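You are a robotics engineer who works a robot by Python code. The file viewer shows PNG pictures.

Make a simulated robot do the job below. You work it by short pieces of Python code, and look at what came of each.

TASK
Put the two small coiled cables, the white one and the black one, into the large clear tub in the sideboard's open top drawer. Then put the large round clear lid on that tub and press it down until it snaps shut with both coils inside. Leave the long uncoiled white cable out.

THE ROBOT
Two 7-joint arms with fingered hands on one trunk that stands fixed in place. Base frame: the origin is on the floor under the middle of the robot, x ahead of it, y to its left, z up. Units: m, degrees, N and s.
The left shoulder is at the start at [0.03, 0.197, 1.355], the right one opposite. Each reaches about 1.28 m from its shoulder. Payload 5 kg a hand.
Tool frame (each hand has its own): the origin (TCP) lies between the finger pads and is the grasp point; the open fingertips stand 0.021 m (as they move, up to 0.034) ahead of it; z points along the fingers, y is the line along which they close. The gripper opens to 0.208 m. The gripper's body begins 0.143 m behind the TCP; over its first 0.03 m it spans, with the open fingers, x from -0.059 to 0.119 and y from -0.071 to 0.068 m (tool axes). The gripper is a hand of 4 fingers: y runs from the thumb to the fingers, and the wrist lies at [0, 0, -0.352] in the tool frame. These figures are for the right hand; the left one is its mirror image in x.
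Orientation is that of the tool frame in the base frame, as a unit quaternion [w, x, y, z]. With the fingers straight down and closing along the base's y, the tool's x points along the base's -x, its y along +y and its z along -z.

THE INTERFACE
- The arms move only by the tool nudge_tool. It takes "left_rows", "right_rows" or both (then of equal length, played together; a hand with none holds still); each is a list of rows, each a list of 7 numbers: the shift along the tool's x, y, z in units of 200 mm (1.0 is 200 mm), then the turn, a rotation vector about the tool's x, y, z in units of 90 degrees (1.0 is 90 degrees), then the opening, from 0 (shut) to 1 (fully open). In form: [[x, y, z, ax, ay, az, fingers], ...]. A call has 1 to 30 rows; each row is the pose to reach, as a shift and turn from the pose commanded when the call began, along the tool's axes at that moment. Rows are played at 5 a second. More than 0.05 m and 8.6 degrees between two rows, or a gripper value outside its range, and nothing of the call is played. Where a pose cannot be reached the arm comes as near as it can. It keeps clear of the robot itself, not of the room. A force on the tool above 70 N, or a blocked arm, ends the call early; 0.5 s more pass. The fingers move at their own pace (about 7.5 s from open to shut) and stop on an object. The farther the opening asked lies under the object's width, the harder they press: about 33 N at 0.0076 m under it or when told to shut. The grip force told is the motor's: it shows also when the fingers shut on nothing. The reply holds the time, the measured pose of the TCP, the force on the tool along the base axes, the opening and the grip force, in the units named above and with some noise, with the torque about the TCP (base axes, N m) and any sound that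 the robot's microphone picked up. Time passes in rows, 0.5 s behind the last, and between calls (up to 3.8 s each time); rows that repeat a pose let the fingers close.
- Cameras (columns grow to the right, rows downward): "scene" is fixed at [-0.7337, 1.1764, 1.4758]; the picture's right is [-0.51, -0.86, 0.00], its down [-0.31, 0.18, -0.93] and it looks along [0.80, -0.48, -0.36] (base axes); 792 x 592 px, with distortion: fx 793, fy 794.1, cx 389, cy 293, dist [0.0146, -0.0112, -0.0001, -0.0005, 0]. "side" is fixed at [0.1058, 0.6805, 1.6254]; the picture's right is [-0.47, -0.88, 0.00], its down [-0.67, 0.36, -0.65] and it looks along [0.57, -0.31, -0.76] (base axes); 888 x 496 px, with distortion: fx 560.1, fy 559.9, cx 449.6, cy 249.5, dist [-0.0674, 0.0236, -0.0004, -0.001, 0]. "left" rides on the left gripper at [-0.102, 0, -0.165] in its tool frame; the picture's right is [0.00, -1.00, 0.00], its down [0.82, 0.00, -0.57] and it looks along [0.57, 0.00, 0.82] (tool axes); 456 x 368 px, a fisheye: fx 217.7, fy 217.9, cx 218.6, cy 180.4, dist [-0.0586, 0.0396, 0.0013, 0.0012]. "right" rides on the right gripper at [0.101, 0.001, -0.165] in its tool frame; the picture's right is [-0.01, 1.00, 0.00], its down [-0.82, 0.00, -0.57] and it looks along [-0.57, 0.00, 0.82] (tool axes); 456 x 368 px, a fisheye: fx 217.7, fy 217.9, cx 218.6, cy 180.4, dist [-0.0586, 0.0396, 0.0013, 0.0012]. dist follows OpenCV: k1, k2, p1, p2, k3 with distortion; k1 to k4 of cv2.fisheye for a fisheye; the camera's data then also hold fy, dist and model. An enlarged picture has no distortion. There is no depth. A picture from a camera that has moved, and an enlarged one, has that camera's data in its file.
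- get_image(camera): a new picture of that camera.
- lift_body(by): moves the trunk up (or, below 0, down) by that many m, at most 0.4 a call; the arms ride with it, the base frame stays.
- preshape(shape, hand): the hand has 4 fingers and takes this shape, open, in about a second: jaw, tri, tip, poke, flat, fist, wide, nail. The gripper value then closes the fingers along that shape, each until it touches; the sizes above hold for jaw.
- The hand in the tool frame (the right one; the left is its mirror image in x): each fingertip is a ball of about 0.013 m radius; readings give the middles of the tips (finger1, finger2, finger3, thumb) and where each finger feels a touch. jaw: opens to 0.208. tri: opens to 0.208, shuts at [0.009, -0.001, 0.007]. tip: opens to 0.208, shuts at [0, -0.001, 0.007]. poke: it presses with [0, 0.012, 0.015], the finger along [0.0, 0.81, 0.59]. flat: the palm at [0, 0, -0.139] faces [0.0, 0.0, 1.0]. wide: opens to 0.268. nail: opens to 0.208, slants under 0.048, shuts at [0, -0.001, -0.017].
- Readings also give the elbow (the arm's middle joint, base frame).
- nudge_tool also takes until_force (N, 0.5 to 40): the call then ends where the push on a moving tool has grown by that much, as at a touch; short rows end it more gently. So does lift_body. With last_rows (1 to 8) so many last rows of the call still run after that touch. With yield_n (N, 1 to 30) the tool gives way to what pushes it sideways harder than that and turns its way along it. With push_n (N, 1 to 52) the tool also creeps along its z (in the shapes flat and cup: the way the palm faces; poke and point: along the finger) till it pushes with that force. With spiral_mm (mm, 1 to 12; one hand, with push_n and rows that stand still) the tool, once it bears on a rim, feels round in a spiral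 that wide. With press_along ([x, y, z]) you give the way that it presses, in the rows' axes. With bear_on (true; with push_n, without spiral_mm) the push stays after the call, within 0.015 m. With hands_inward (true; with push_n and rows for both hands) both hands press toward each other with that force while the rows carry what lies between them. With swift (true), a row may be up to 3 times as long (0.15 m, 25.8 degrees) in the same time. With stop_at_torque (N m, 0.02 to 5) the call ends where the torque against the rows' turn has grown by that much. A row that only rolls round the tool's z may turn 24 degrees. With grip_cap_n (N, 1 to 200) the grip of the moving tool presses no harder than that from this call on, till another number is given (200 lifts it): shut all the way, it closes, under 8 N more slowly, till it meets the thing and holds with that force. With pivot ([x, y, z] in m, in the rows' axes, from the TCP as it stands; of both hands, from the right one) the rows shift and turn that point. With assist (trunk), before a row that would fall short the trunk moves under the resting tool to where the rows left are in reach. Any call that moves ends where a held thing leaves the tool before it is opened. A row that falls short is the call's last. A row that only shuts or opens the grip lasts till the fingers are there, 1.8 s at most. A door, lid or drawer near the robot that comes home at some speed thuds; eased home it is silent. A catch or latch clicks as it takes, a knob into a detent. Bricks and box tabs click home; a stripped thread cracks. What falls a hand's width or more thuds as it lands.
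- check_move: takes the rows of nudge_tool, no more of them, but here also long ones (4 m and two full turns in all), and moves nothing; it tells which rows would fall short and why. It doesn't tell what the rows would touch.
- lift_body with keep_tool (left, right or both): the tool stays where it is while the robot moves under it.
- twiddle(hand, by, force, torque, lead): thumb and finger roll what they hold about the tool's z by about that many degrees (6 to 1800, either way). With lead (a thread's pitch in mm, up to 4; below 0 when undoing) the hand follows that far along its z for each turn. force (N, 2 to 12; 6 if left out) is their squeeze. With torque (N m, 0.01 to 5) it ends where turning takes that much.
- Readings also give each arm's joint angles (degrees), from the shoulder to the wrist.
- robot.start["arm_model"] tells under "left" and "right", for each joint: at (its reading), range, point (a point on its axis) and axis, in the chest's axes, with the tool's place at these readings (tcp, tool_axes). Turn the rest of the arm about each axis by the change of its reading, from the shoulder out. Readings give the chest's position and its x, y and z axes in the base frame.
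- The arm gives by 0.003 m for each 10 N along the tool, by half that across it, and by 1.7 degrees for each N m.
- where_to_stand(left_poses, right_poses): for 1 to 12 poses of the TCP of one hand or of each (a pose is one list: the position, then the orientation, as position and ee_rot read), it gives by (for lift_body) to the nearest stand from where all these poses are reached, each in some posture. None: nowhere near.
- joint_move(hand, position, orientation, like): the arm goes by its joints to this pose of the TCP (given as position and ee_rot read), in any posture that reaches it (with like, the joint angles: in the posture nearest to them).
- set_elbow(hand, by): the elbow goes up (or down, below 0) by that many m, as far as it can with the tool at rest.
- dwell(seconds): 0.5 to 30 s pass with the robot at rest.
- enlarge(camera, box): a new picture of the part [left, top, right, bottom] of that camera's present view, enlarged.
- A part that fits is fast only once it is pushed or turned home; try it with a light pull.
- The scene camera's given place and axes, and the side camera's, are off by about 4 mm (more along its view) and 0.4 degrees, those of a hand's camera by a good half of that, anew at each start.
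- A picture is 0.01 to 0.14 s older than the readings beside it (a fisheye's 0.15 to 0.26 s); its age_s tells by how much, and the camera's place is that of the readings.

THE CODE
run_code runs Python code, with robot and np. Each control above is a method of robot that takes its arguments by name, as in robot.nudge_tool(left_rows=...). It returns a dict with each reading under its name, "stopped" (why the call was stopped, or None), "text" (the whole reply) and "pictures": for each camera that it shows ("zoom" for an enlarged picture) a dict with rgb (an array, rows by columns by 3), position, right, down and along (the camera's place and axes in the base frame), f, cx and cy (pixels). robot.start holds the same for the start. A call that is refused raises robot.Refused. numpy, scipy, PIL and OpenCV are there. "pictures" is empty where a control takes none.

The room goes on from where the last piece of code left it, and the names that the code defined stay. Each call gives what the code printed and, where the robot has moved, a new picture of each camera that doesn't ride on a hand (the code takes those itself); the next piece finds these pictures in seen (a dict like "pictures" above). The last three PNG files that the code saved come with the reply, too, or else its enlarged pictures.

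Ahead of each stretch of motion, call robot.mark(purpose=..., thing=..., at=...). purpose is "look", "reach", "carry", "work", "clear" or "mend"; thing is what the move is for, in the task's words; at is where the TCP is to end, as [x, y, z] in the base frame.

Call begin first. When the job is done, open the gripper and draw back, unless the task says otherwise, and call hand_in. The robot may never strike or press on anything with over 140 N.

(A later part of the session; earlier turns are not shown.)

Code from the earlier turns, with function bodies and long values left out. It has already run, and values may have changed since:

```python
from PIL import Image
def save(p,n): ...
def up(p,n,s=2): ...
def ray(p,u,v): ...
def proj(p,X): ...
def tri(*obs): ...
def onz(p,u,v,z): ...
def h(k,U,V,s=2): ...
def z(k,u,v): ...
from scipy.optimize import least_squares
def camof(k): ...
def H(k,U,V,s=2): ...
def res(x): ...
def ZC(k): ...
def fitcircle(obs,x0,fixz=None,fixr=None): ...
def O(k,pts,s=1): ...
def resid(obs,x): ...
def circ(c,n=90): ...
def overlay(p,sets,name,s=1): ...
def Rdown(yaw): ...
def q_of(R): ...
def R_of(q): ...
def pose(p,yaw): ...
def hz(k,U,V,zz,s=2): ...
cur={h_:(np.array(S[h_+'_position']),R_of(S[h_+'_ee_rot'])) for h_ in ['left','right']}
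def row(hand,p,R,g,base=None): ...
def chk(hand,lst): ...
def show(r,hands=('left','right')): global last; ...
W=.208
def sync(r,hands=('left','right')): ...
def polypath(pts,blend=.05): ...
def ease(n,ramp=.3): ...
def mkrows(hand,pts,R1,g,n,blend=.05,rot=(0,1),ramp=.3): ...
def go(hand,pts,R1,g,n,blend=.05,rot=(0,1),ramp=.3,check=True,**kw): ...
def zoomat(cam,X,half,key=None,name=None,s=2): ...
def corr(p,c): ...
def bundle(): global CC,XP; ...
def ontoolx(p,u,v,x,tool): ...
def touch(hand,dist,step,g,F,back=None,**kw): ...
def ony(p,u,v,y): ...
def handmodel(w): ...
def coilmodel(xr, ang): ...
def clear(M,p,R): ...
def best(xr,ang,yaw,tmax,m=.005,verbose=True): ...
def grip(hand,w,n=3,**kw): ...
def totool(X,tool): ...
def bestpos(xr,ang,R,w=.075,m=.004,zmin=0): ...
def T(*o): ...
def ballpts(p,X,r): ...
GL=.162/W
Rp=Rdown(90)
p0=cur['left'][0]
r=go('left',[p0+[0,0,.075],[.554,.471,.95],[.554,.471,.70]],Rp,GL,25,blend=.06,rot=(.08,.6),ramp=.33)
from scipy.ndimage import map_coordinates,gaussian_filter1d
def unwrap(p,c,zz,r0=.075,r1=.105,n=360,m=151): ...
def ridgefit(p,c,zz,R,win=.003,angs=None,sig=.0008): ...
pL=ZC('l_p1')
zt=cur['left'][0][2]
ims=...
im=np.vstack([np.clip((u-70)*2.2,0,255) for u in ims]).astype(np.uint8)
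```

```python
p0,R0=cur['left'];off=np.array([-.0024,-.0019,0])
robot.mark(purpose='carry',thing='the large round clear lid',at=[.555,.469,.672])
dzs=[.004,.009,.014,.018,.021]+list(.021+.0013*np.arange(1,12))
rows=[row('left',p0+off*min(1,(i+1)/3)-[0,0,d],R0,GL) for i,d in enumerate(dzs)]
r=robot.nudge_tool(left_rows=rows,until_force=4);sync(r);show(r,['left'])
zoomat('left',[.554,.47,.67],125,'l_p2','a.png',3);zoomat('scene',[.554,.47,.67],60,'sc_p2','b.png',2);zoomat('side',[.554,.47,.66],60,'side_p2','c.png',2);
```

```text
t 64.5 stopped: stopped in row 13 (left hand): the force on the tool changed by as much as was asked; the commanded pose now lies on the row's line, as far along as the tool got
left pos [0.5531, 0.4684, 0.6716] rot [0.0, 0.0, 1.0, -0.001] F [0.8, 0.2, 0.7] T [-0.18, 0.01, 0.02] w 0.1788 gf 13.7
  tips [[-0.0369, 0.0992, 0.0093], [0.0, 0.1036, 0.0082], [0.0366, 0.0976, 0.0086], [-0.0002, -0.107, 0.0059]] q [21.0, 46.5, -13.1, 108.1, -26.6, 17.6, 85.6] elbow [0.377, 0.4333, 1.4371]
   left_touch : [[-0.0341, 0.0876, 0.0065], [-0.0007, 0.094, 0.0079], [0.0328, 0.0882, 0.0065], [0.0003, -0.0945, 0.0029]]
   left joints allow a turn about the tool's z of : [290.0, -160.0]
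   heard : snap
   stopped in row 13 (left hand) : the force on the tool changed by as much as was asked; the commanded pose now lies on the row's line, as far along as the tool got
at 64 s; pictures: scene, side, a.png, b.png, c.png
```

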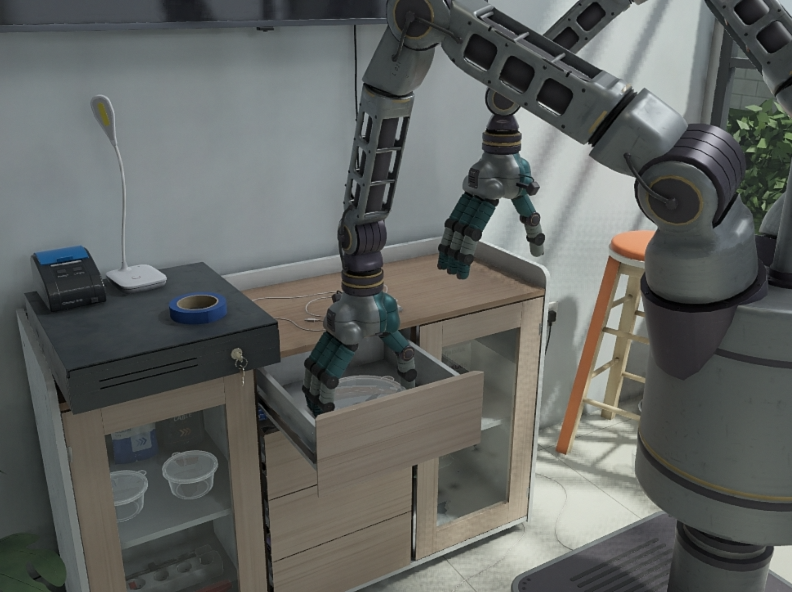

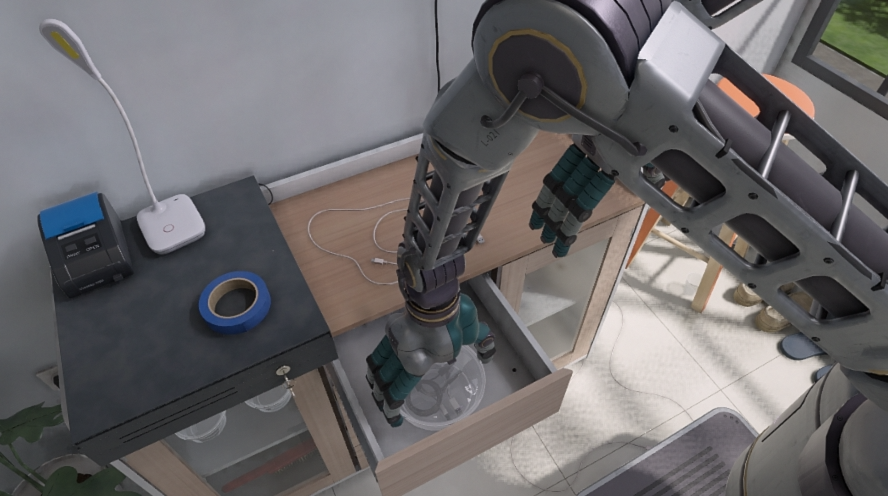

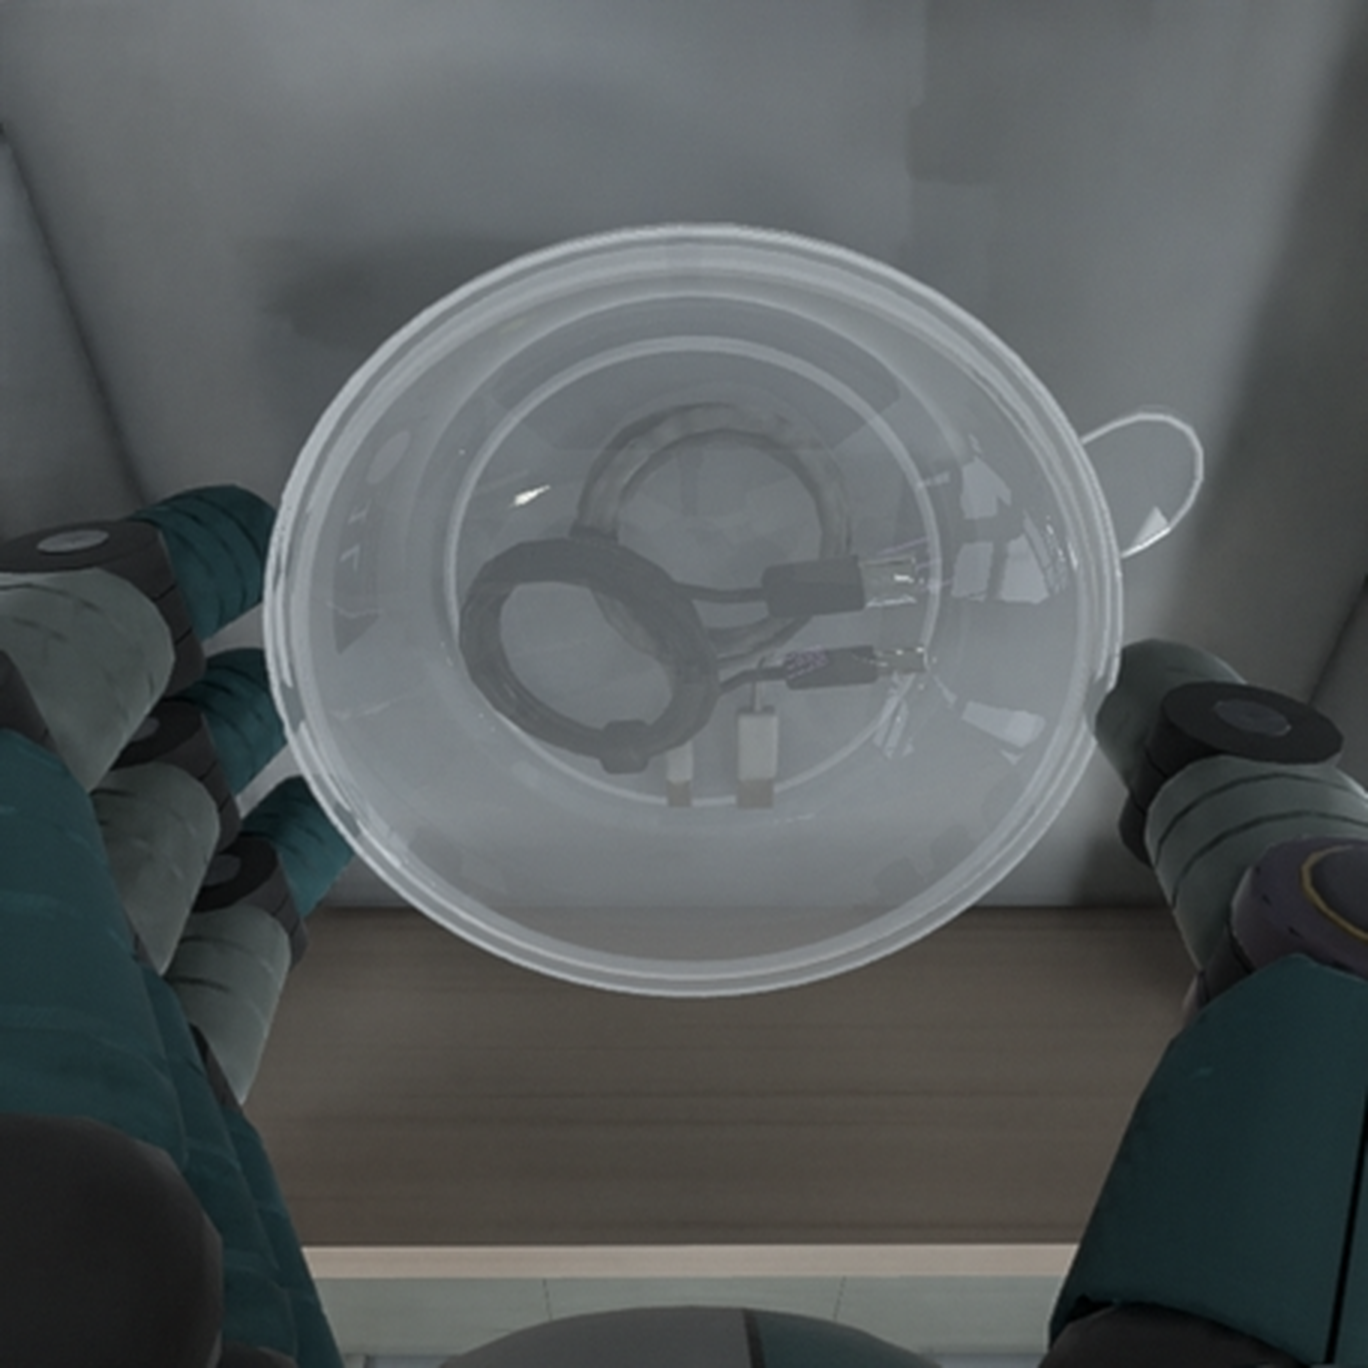

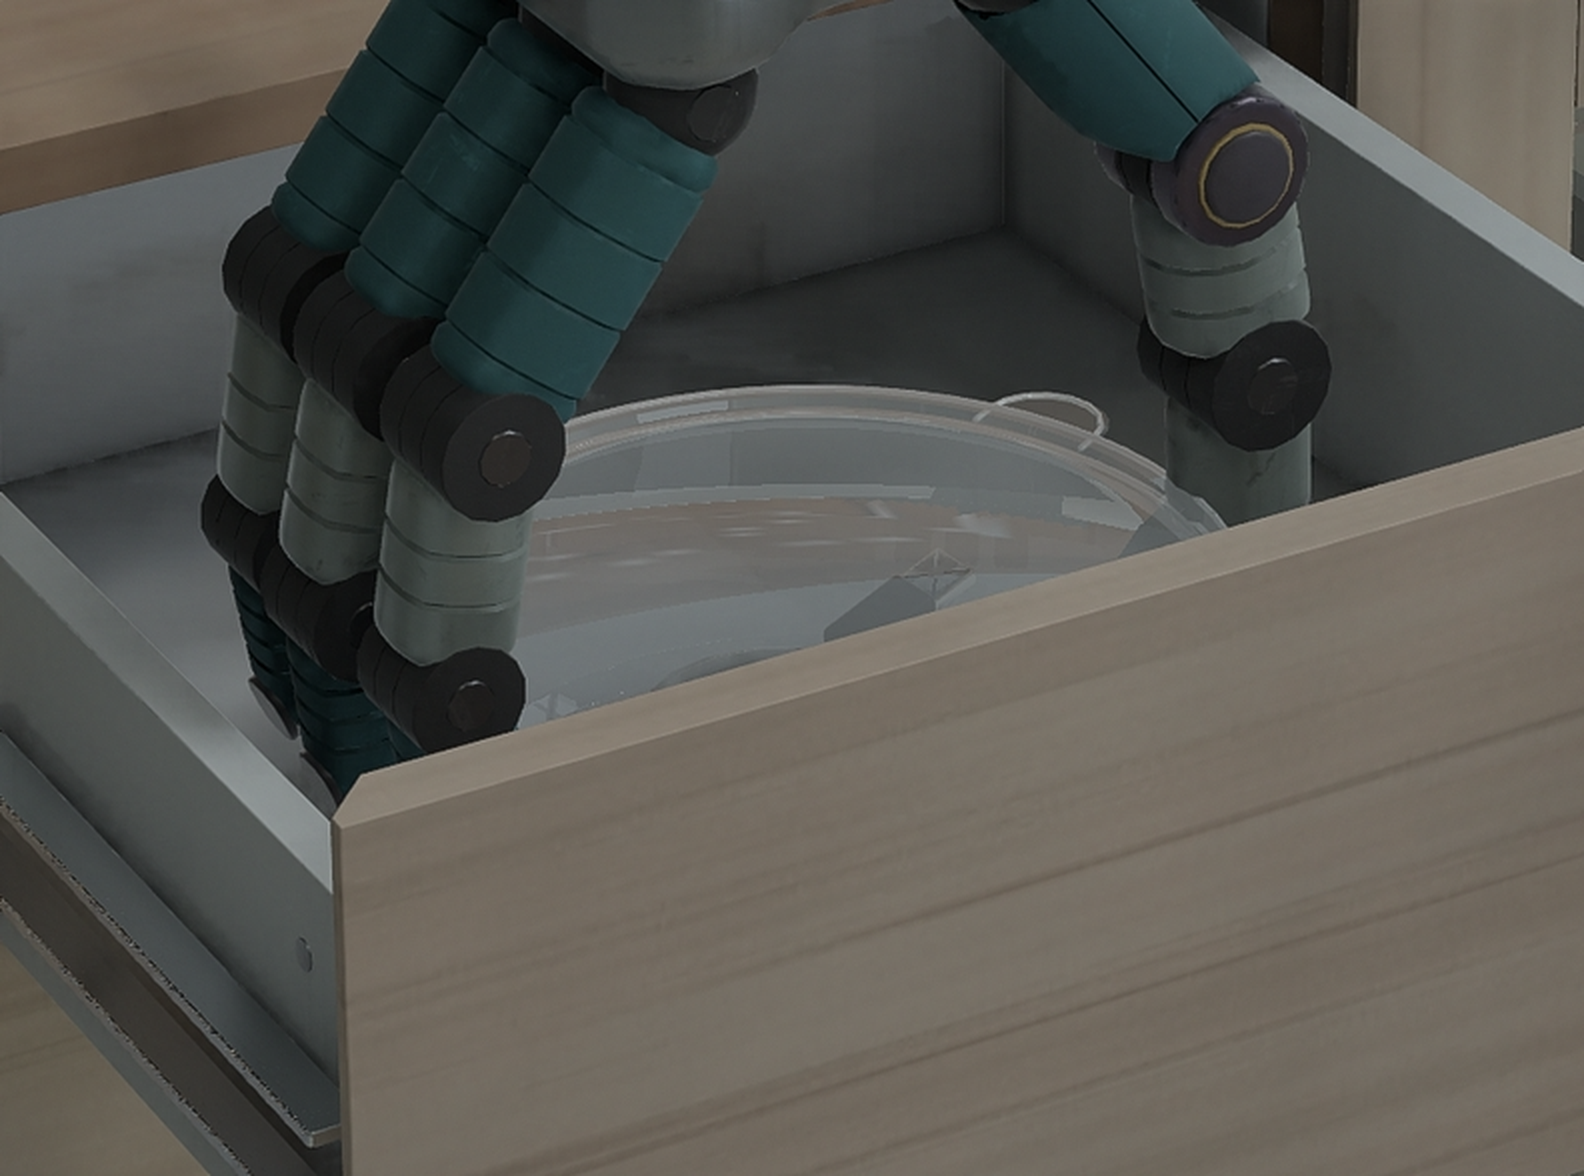

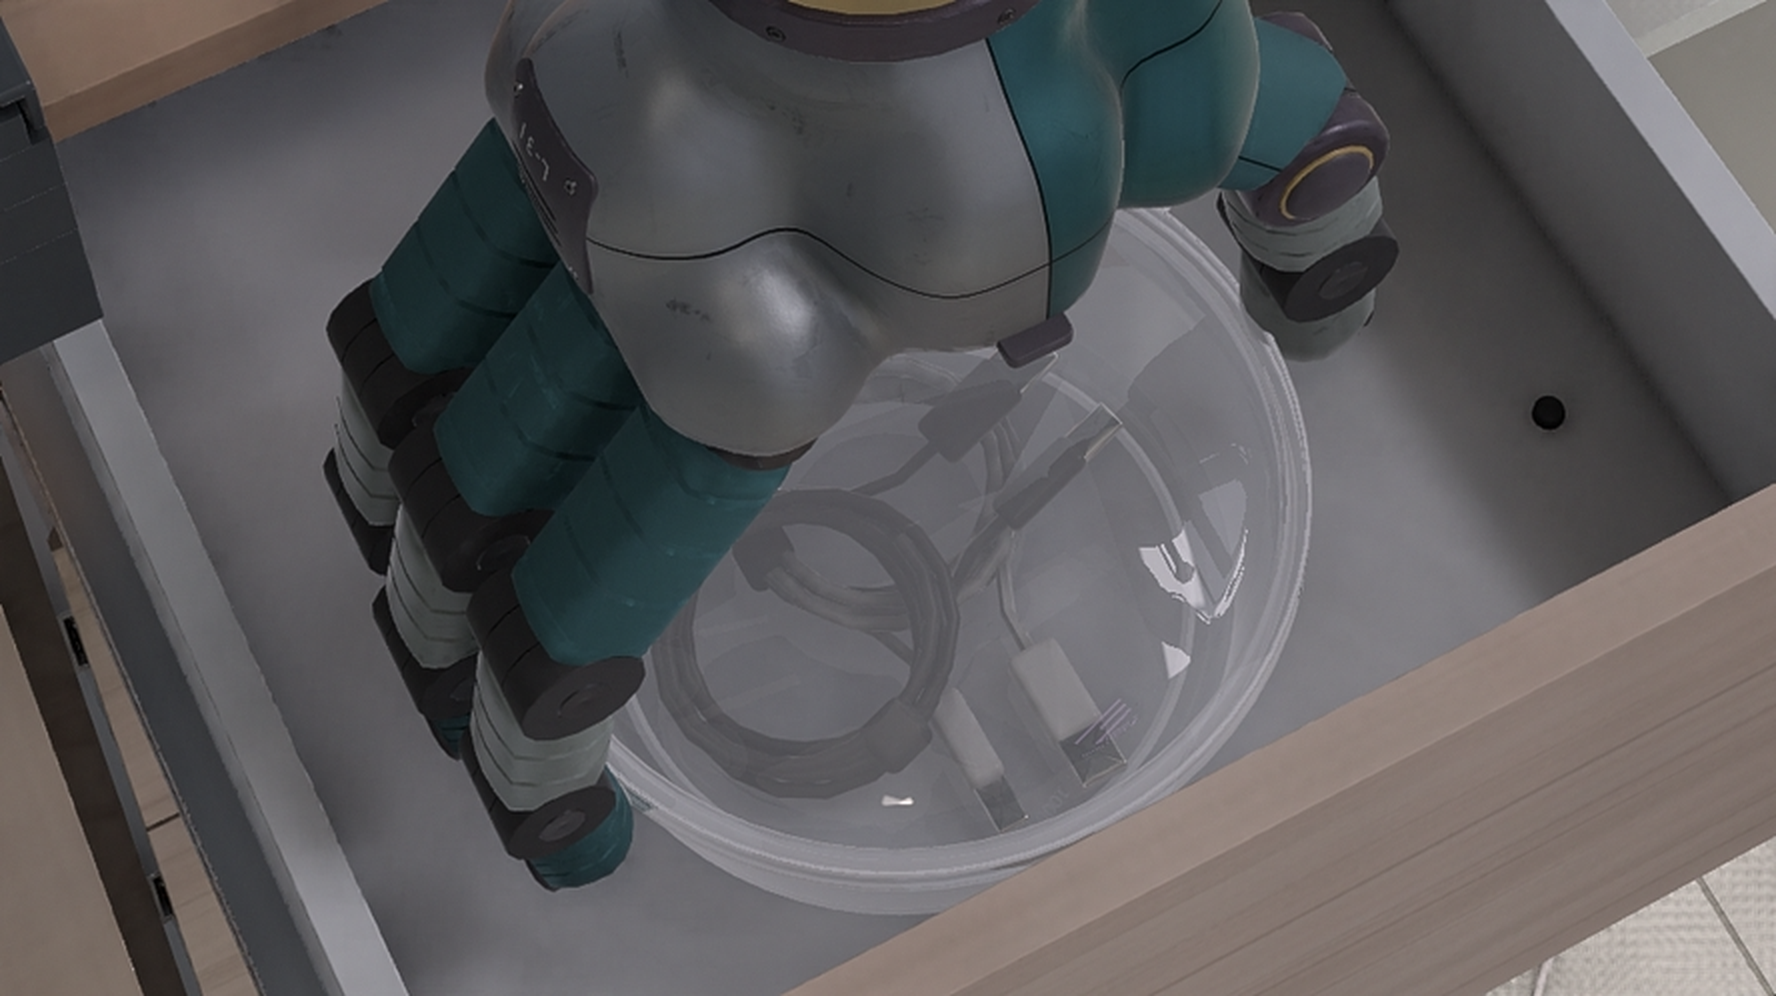

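```python
print(r['text'][-400:])
robot.mark(purpose='work',thing='the large round clear lid',at=[.553,.469,.669])
r=robot.nudge_tool(left_rows=[[0,0,0,0,0,0,GL]]*6,push_n=16,grip_cap_n=18);sync(r);show(r,['left']);print(r['text'][-500:])
zoomat('left',[.554,.47,.67],125,'l_p3','a.png',3);zoomat('scene',[.554,.47,.67],60,'sc_p3','b.png',2);zoomat('side',[.554,.47,.66],60,'side_p3','c.png',2);
```

```text
ts allow a turn about the tool's z of: [290.0, -160.0]
trunk travel left (down, up): [-0.058, 0.432]
chest position: [0.0051, 0.0035, 1.2038]
chest axes: [[1.0, -0.0001, -0.0039], [0.0001, 1.0, -0.0019], [0.0039, 0.0019, 1.0]]
heard: snap
stopped in row 13 (left hand): the force on the tool changed by as much as was asked; the commanded pose now lies on the row's line, as far along as the tool got
t 65.8 stopped: None
left pos [0.5534, 0.4684, 0.6697] rot [0.001, 0.0, 1.0, -0.001] F [-1.6, -0.4, 16.1] T [-0.18, 0.0, 0.07] w 0.176 gf 17.9
  tips [[-0.0378, 0.0972, 0.0084], [-0.0002, 0.1032, 0.0076], [0.0366, 0.0971, 0.0091], [-0.0001, -0.1081, 0.0056]] q [21.2, 46.9, -13.0, 107.8, -26.5, 17.5, 85.4] elbow [0.3782, 0.4372, 1.4352]
   left_mean force : [-0.38, 0.44, 11.69]
   left_touch : [[-0.0338, 0.0868, 0.0061], [0.0003, 0.0926, 0.0054], [0.0326, 0.0871, 0.0058], [0.0006, -0.0949, 0.0003]]
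   right_mean force : [-0.01, -0.1, 0.11]
   left joints allow a turn about the tool's z of : [290.0, -160.0]

right_finger_force: 0.1
right_shape: jaw
right_fingertips: [[0.0372, 0.1163, 0.0089], [0.0001, 0.1173, 0.0094], [-0.0376, 0.1174, 0.0087], [-0.0001, -0.1187, 0.0067]]
right_joint angles: [-23.5, 45.9, 5.2, 102.9, -30.9, 45.4, -37.8]
right_elbow: [0.371, -0.1564, 1.5401]
left joints allow a turn about the tool's z of: [290.0, -160.0]
trunk travel left (down, up): [-0.058, 0.432]
chest position: [0.0049, 0.0009, 1.2032]
chest axes: [[1.0, 0.0, -0.0033], [0.0, 1.0, -0.0014], [0.0033, 0.0014, 1.0]]
at 66 s; pictures: scene, side, a.png, b.png, c.png
```

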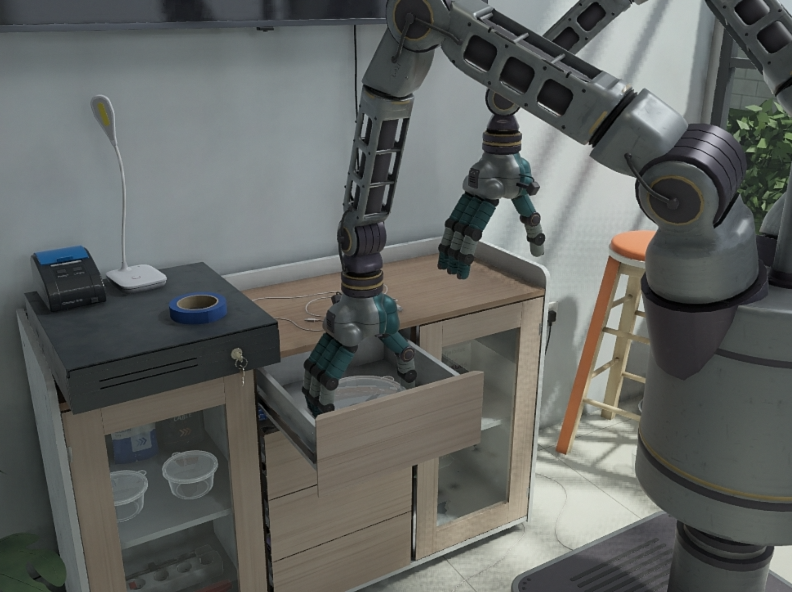

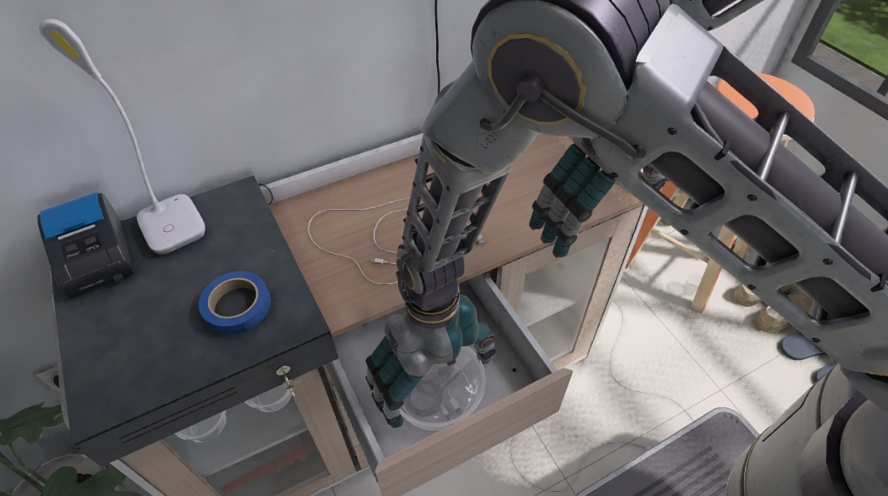

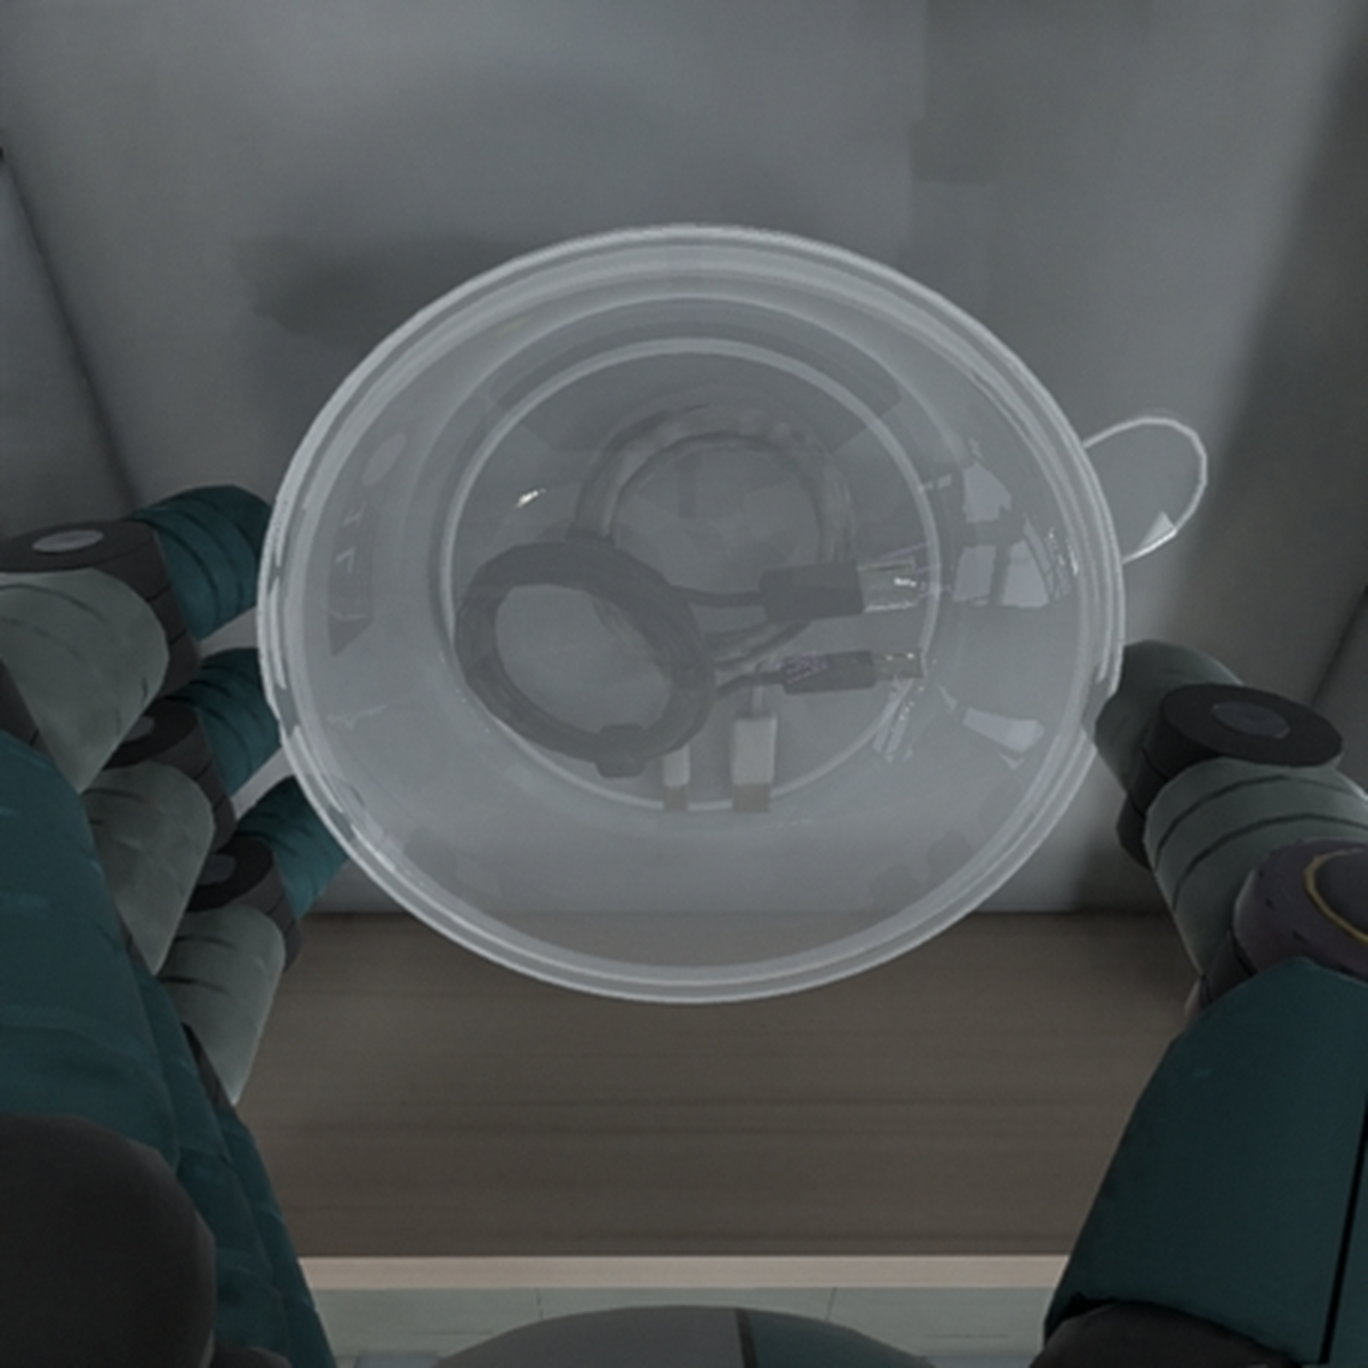

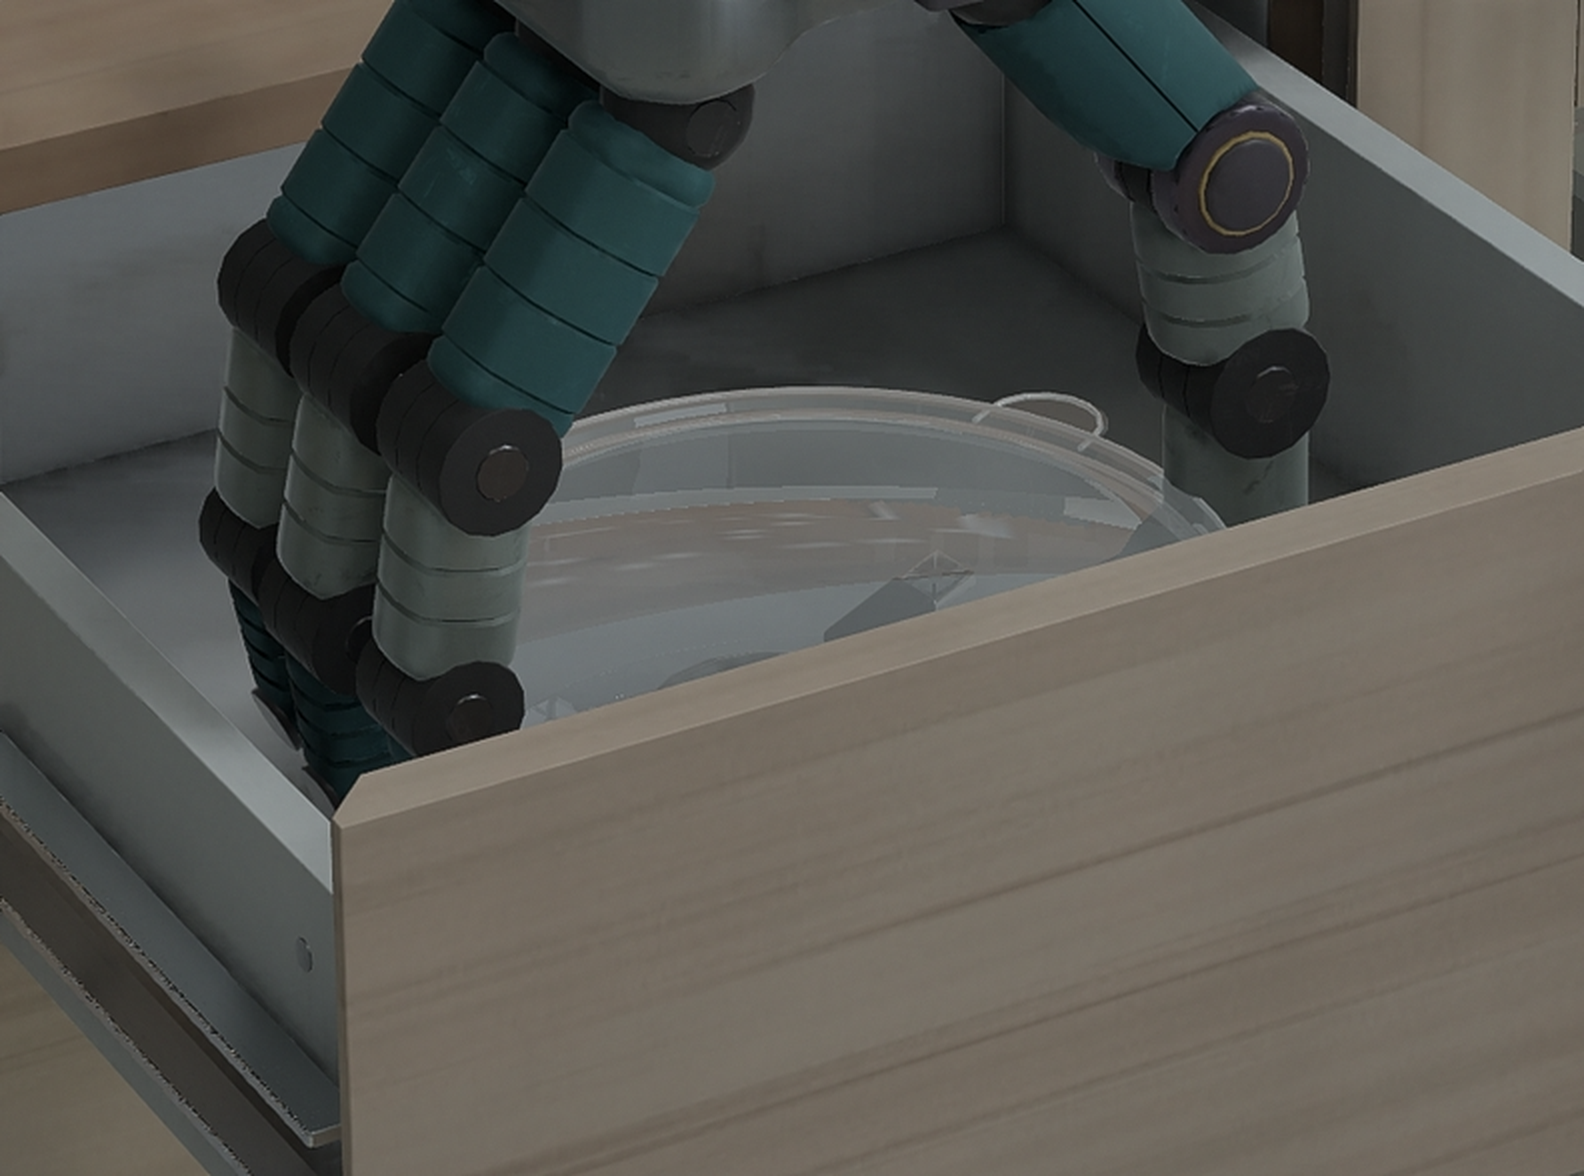

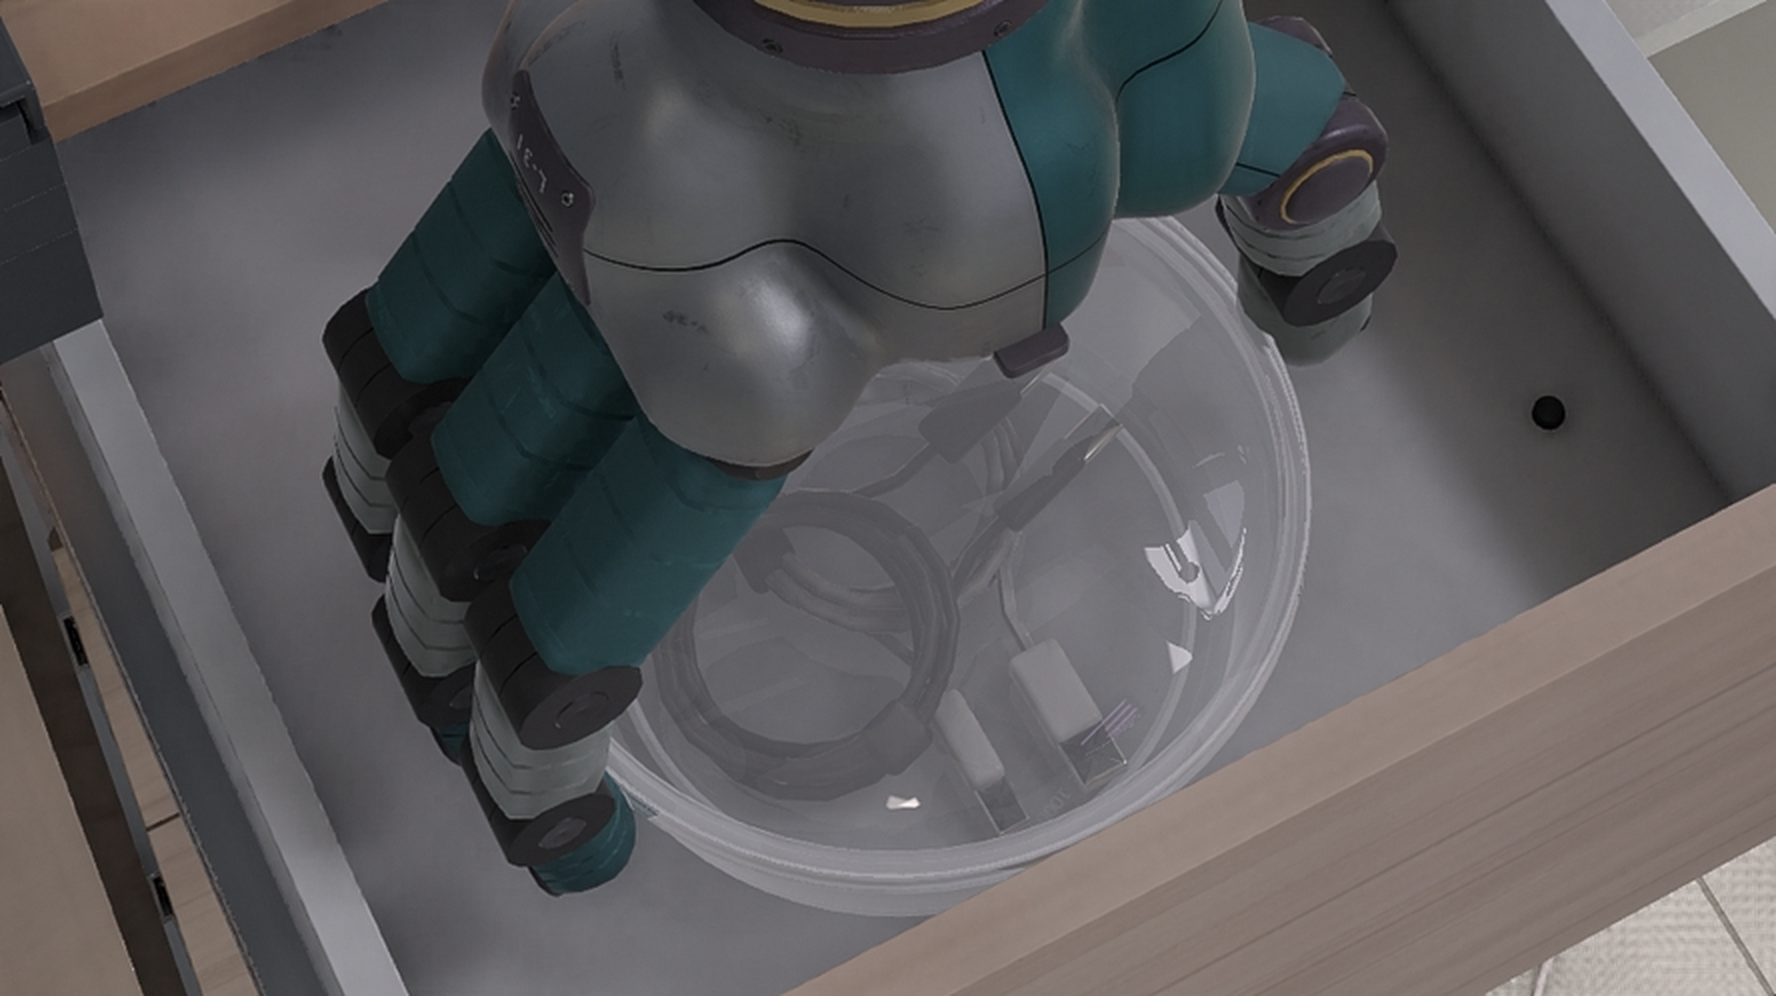

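```python
robot.mark(purpose='work',thing='the large round clear lid',at=[.553,.469,.679])
r=robot.nudge_tool(left_rows=[[0,0,-d/.2,0,0,0,GL] for d in(.003,.007,.011,.013)]);sync(r);show(r,['left'])
zoomat('left',[.554,.47,.67],125,'l_p4','a.png',3);zoomat('scene',[.554,.47,.67],60,'sc_p4','b.png',2);zoomat('side',[.554,.47,.66],60,'side_p4','c.png',2);
```

```text
t 66.9 stopped: None
left pos [0.5544, 0.4683, 0.6768] rot [0.001, 0.0, 1.0, 0.001] F [0.0, 0.1, -2.0] T [0.0, 0.04, -0.01] w 0.1762 gf 18.2
  tips [[-0.0378, 0.0972, 0.0084], [-0.0002, 0.1032, 0.0076], [0.0366, 0.0971, 0.0091], [-0.0001, -0.1081, 0.0056]] q [20.4, 46.1, -13.6, 108.4, -26.4, 17.7, 85.6] elbow [0.3781, 0.4338, 1.4396]
   left_touch : [[-0.0344, 0.0875, 0.0072], [-0.0006, 0.0931, 0.0063], [0.0331, 0.0879, 0.0067], [0.0011, -0.0962, 0.0022]]
   left joints allow a turn about the tool's z of : [290.0, -160.0]
at 67 s; pictures: scene, side, a.png, b.png, c.png
```

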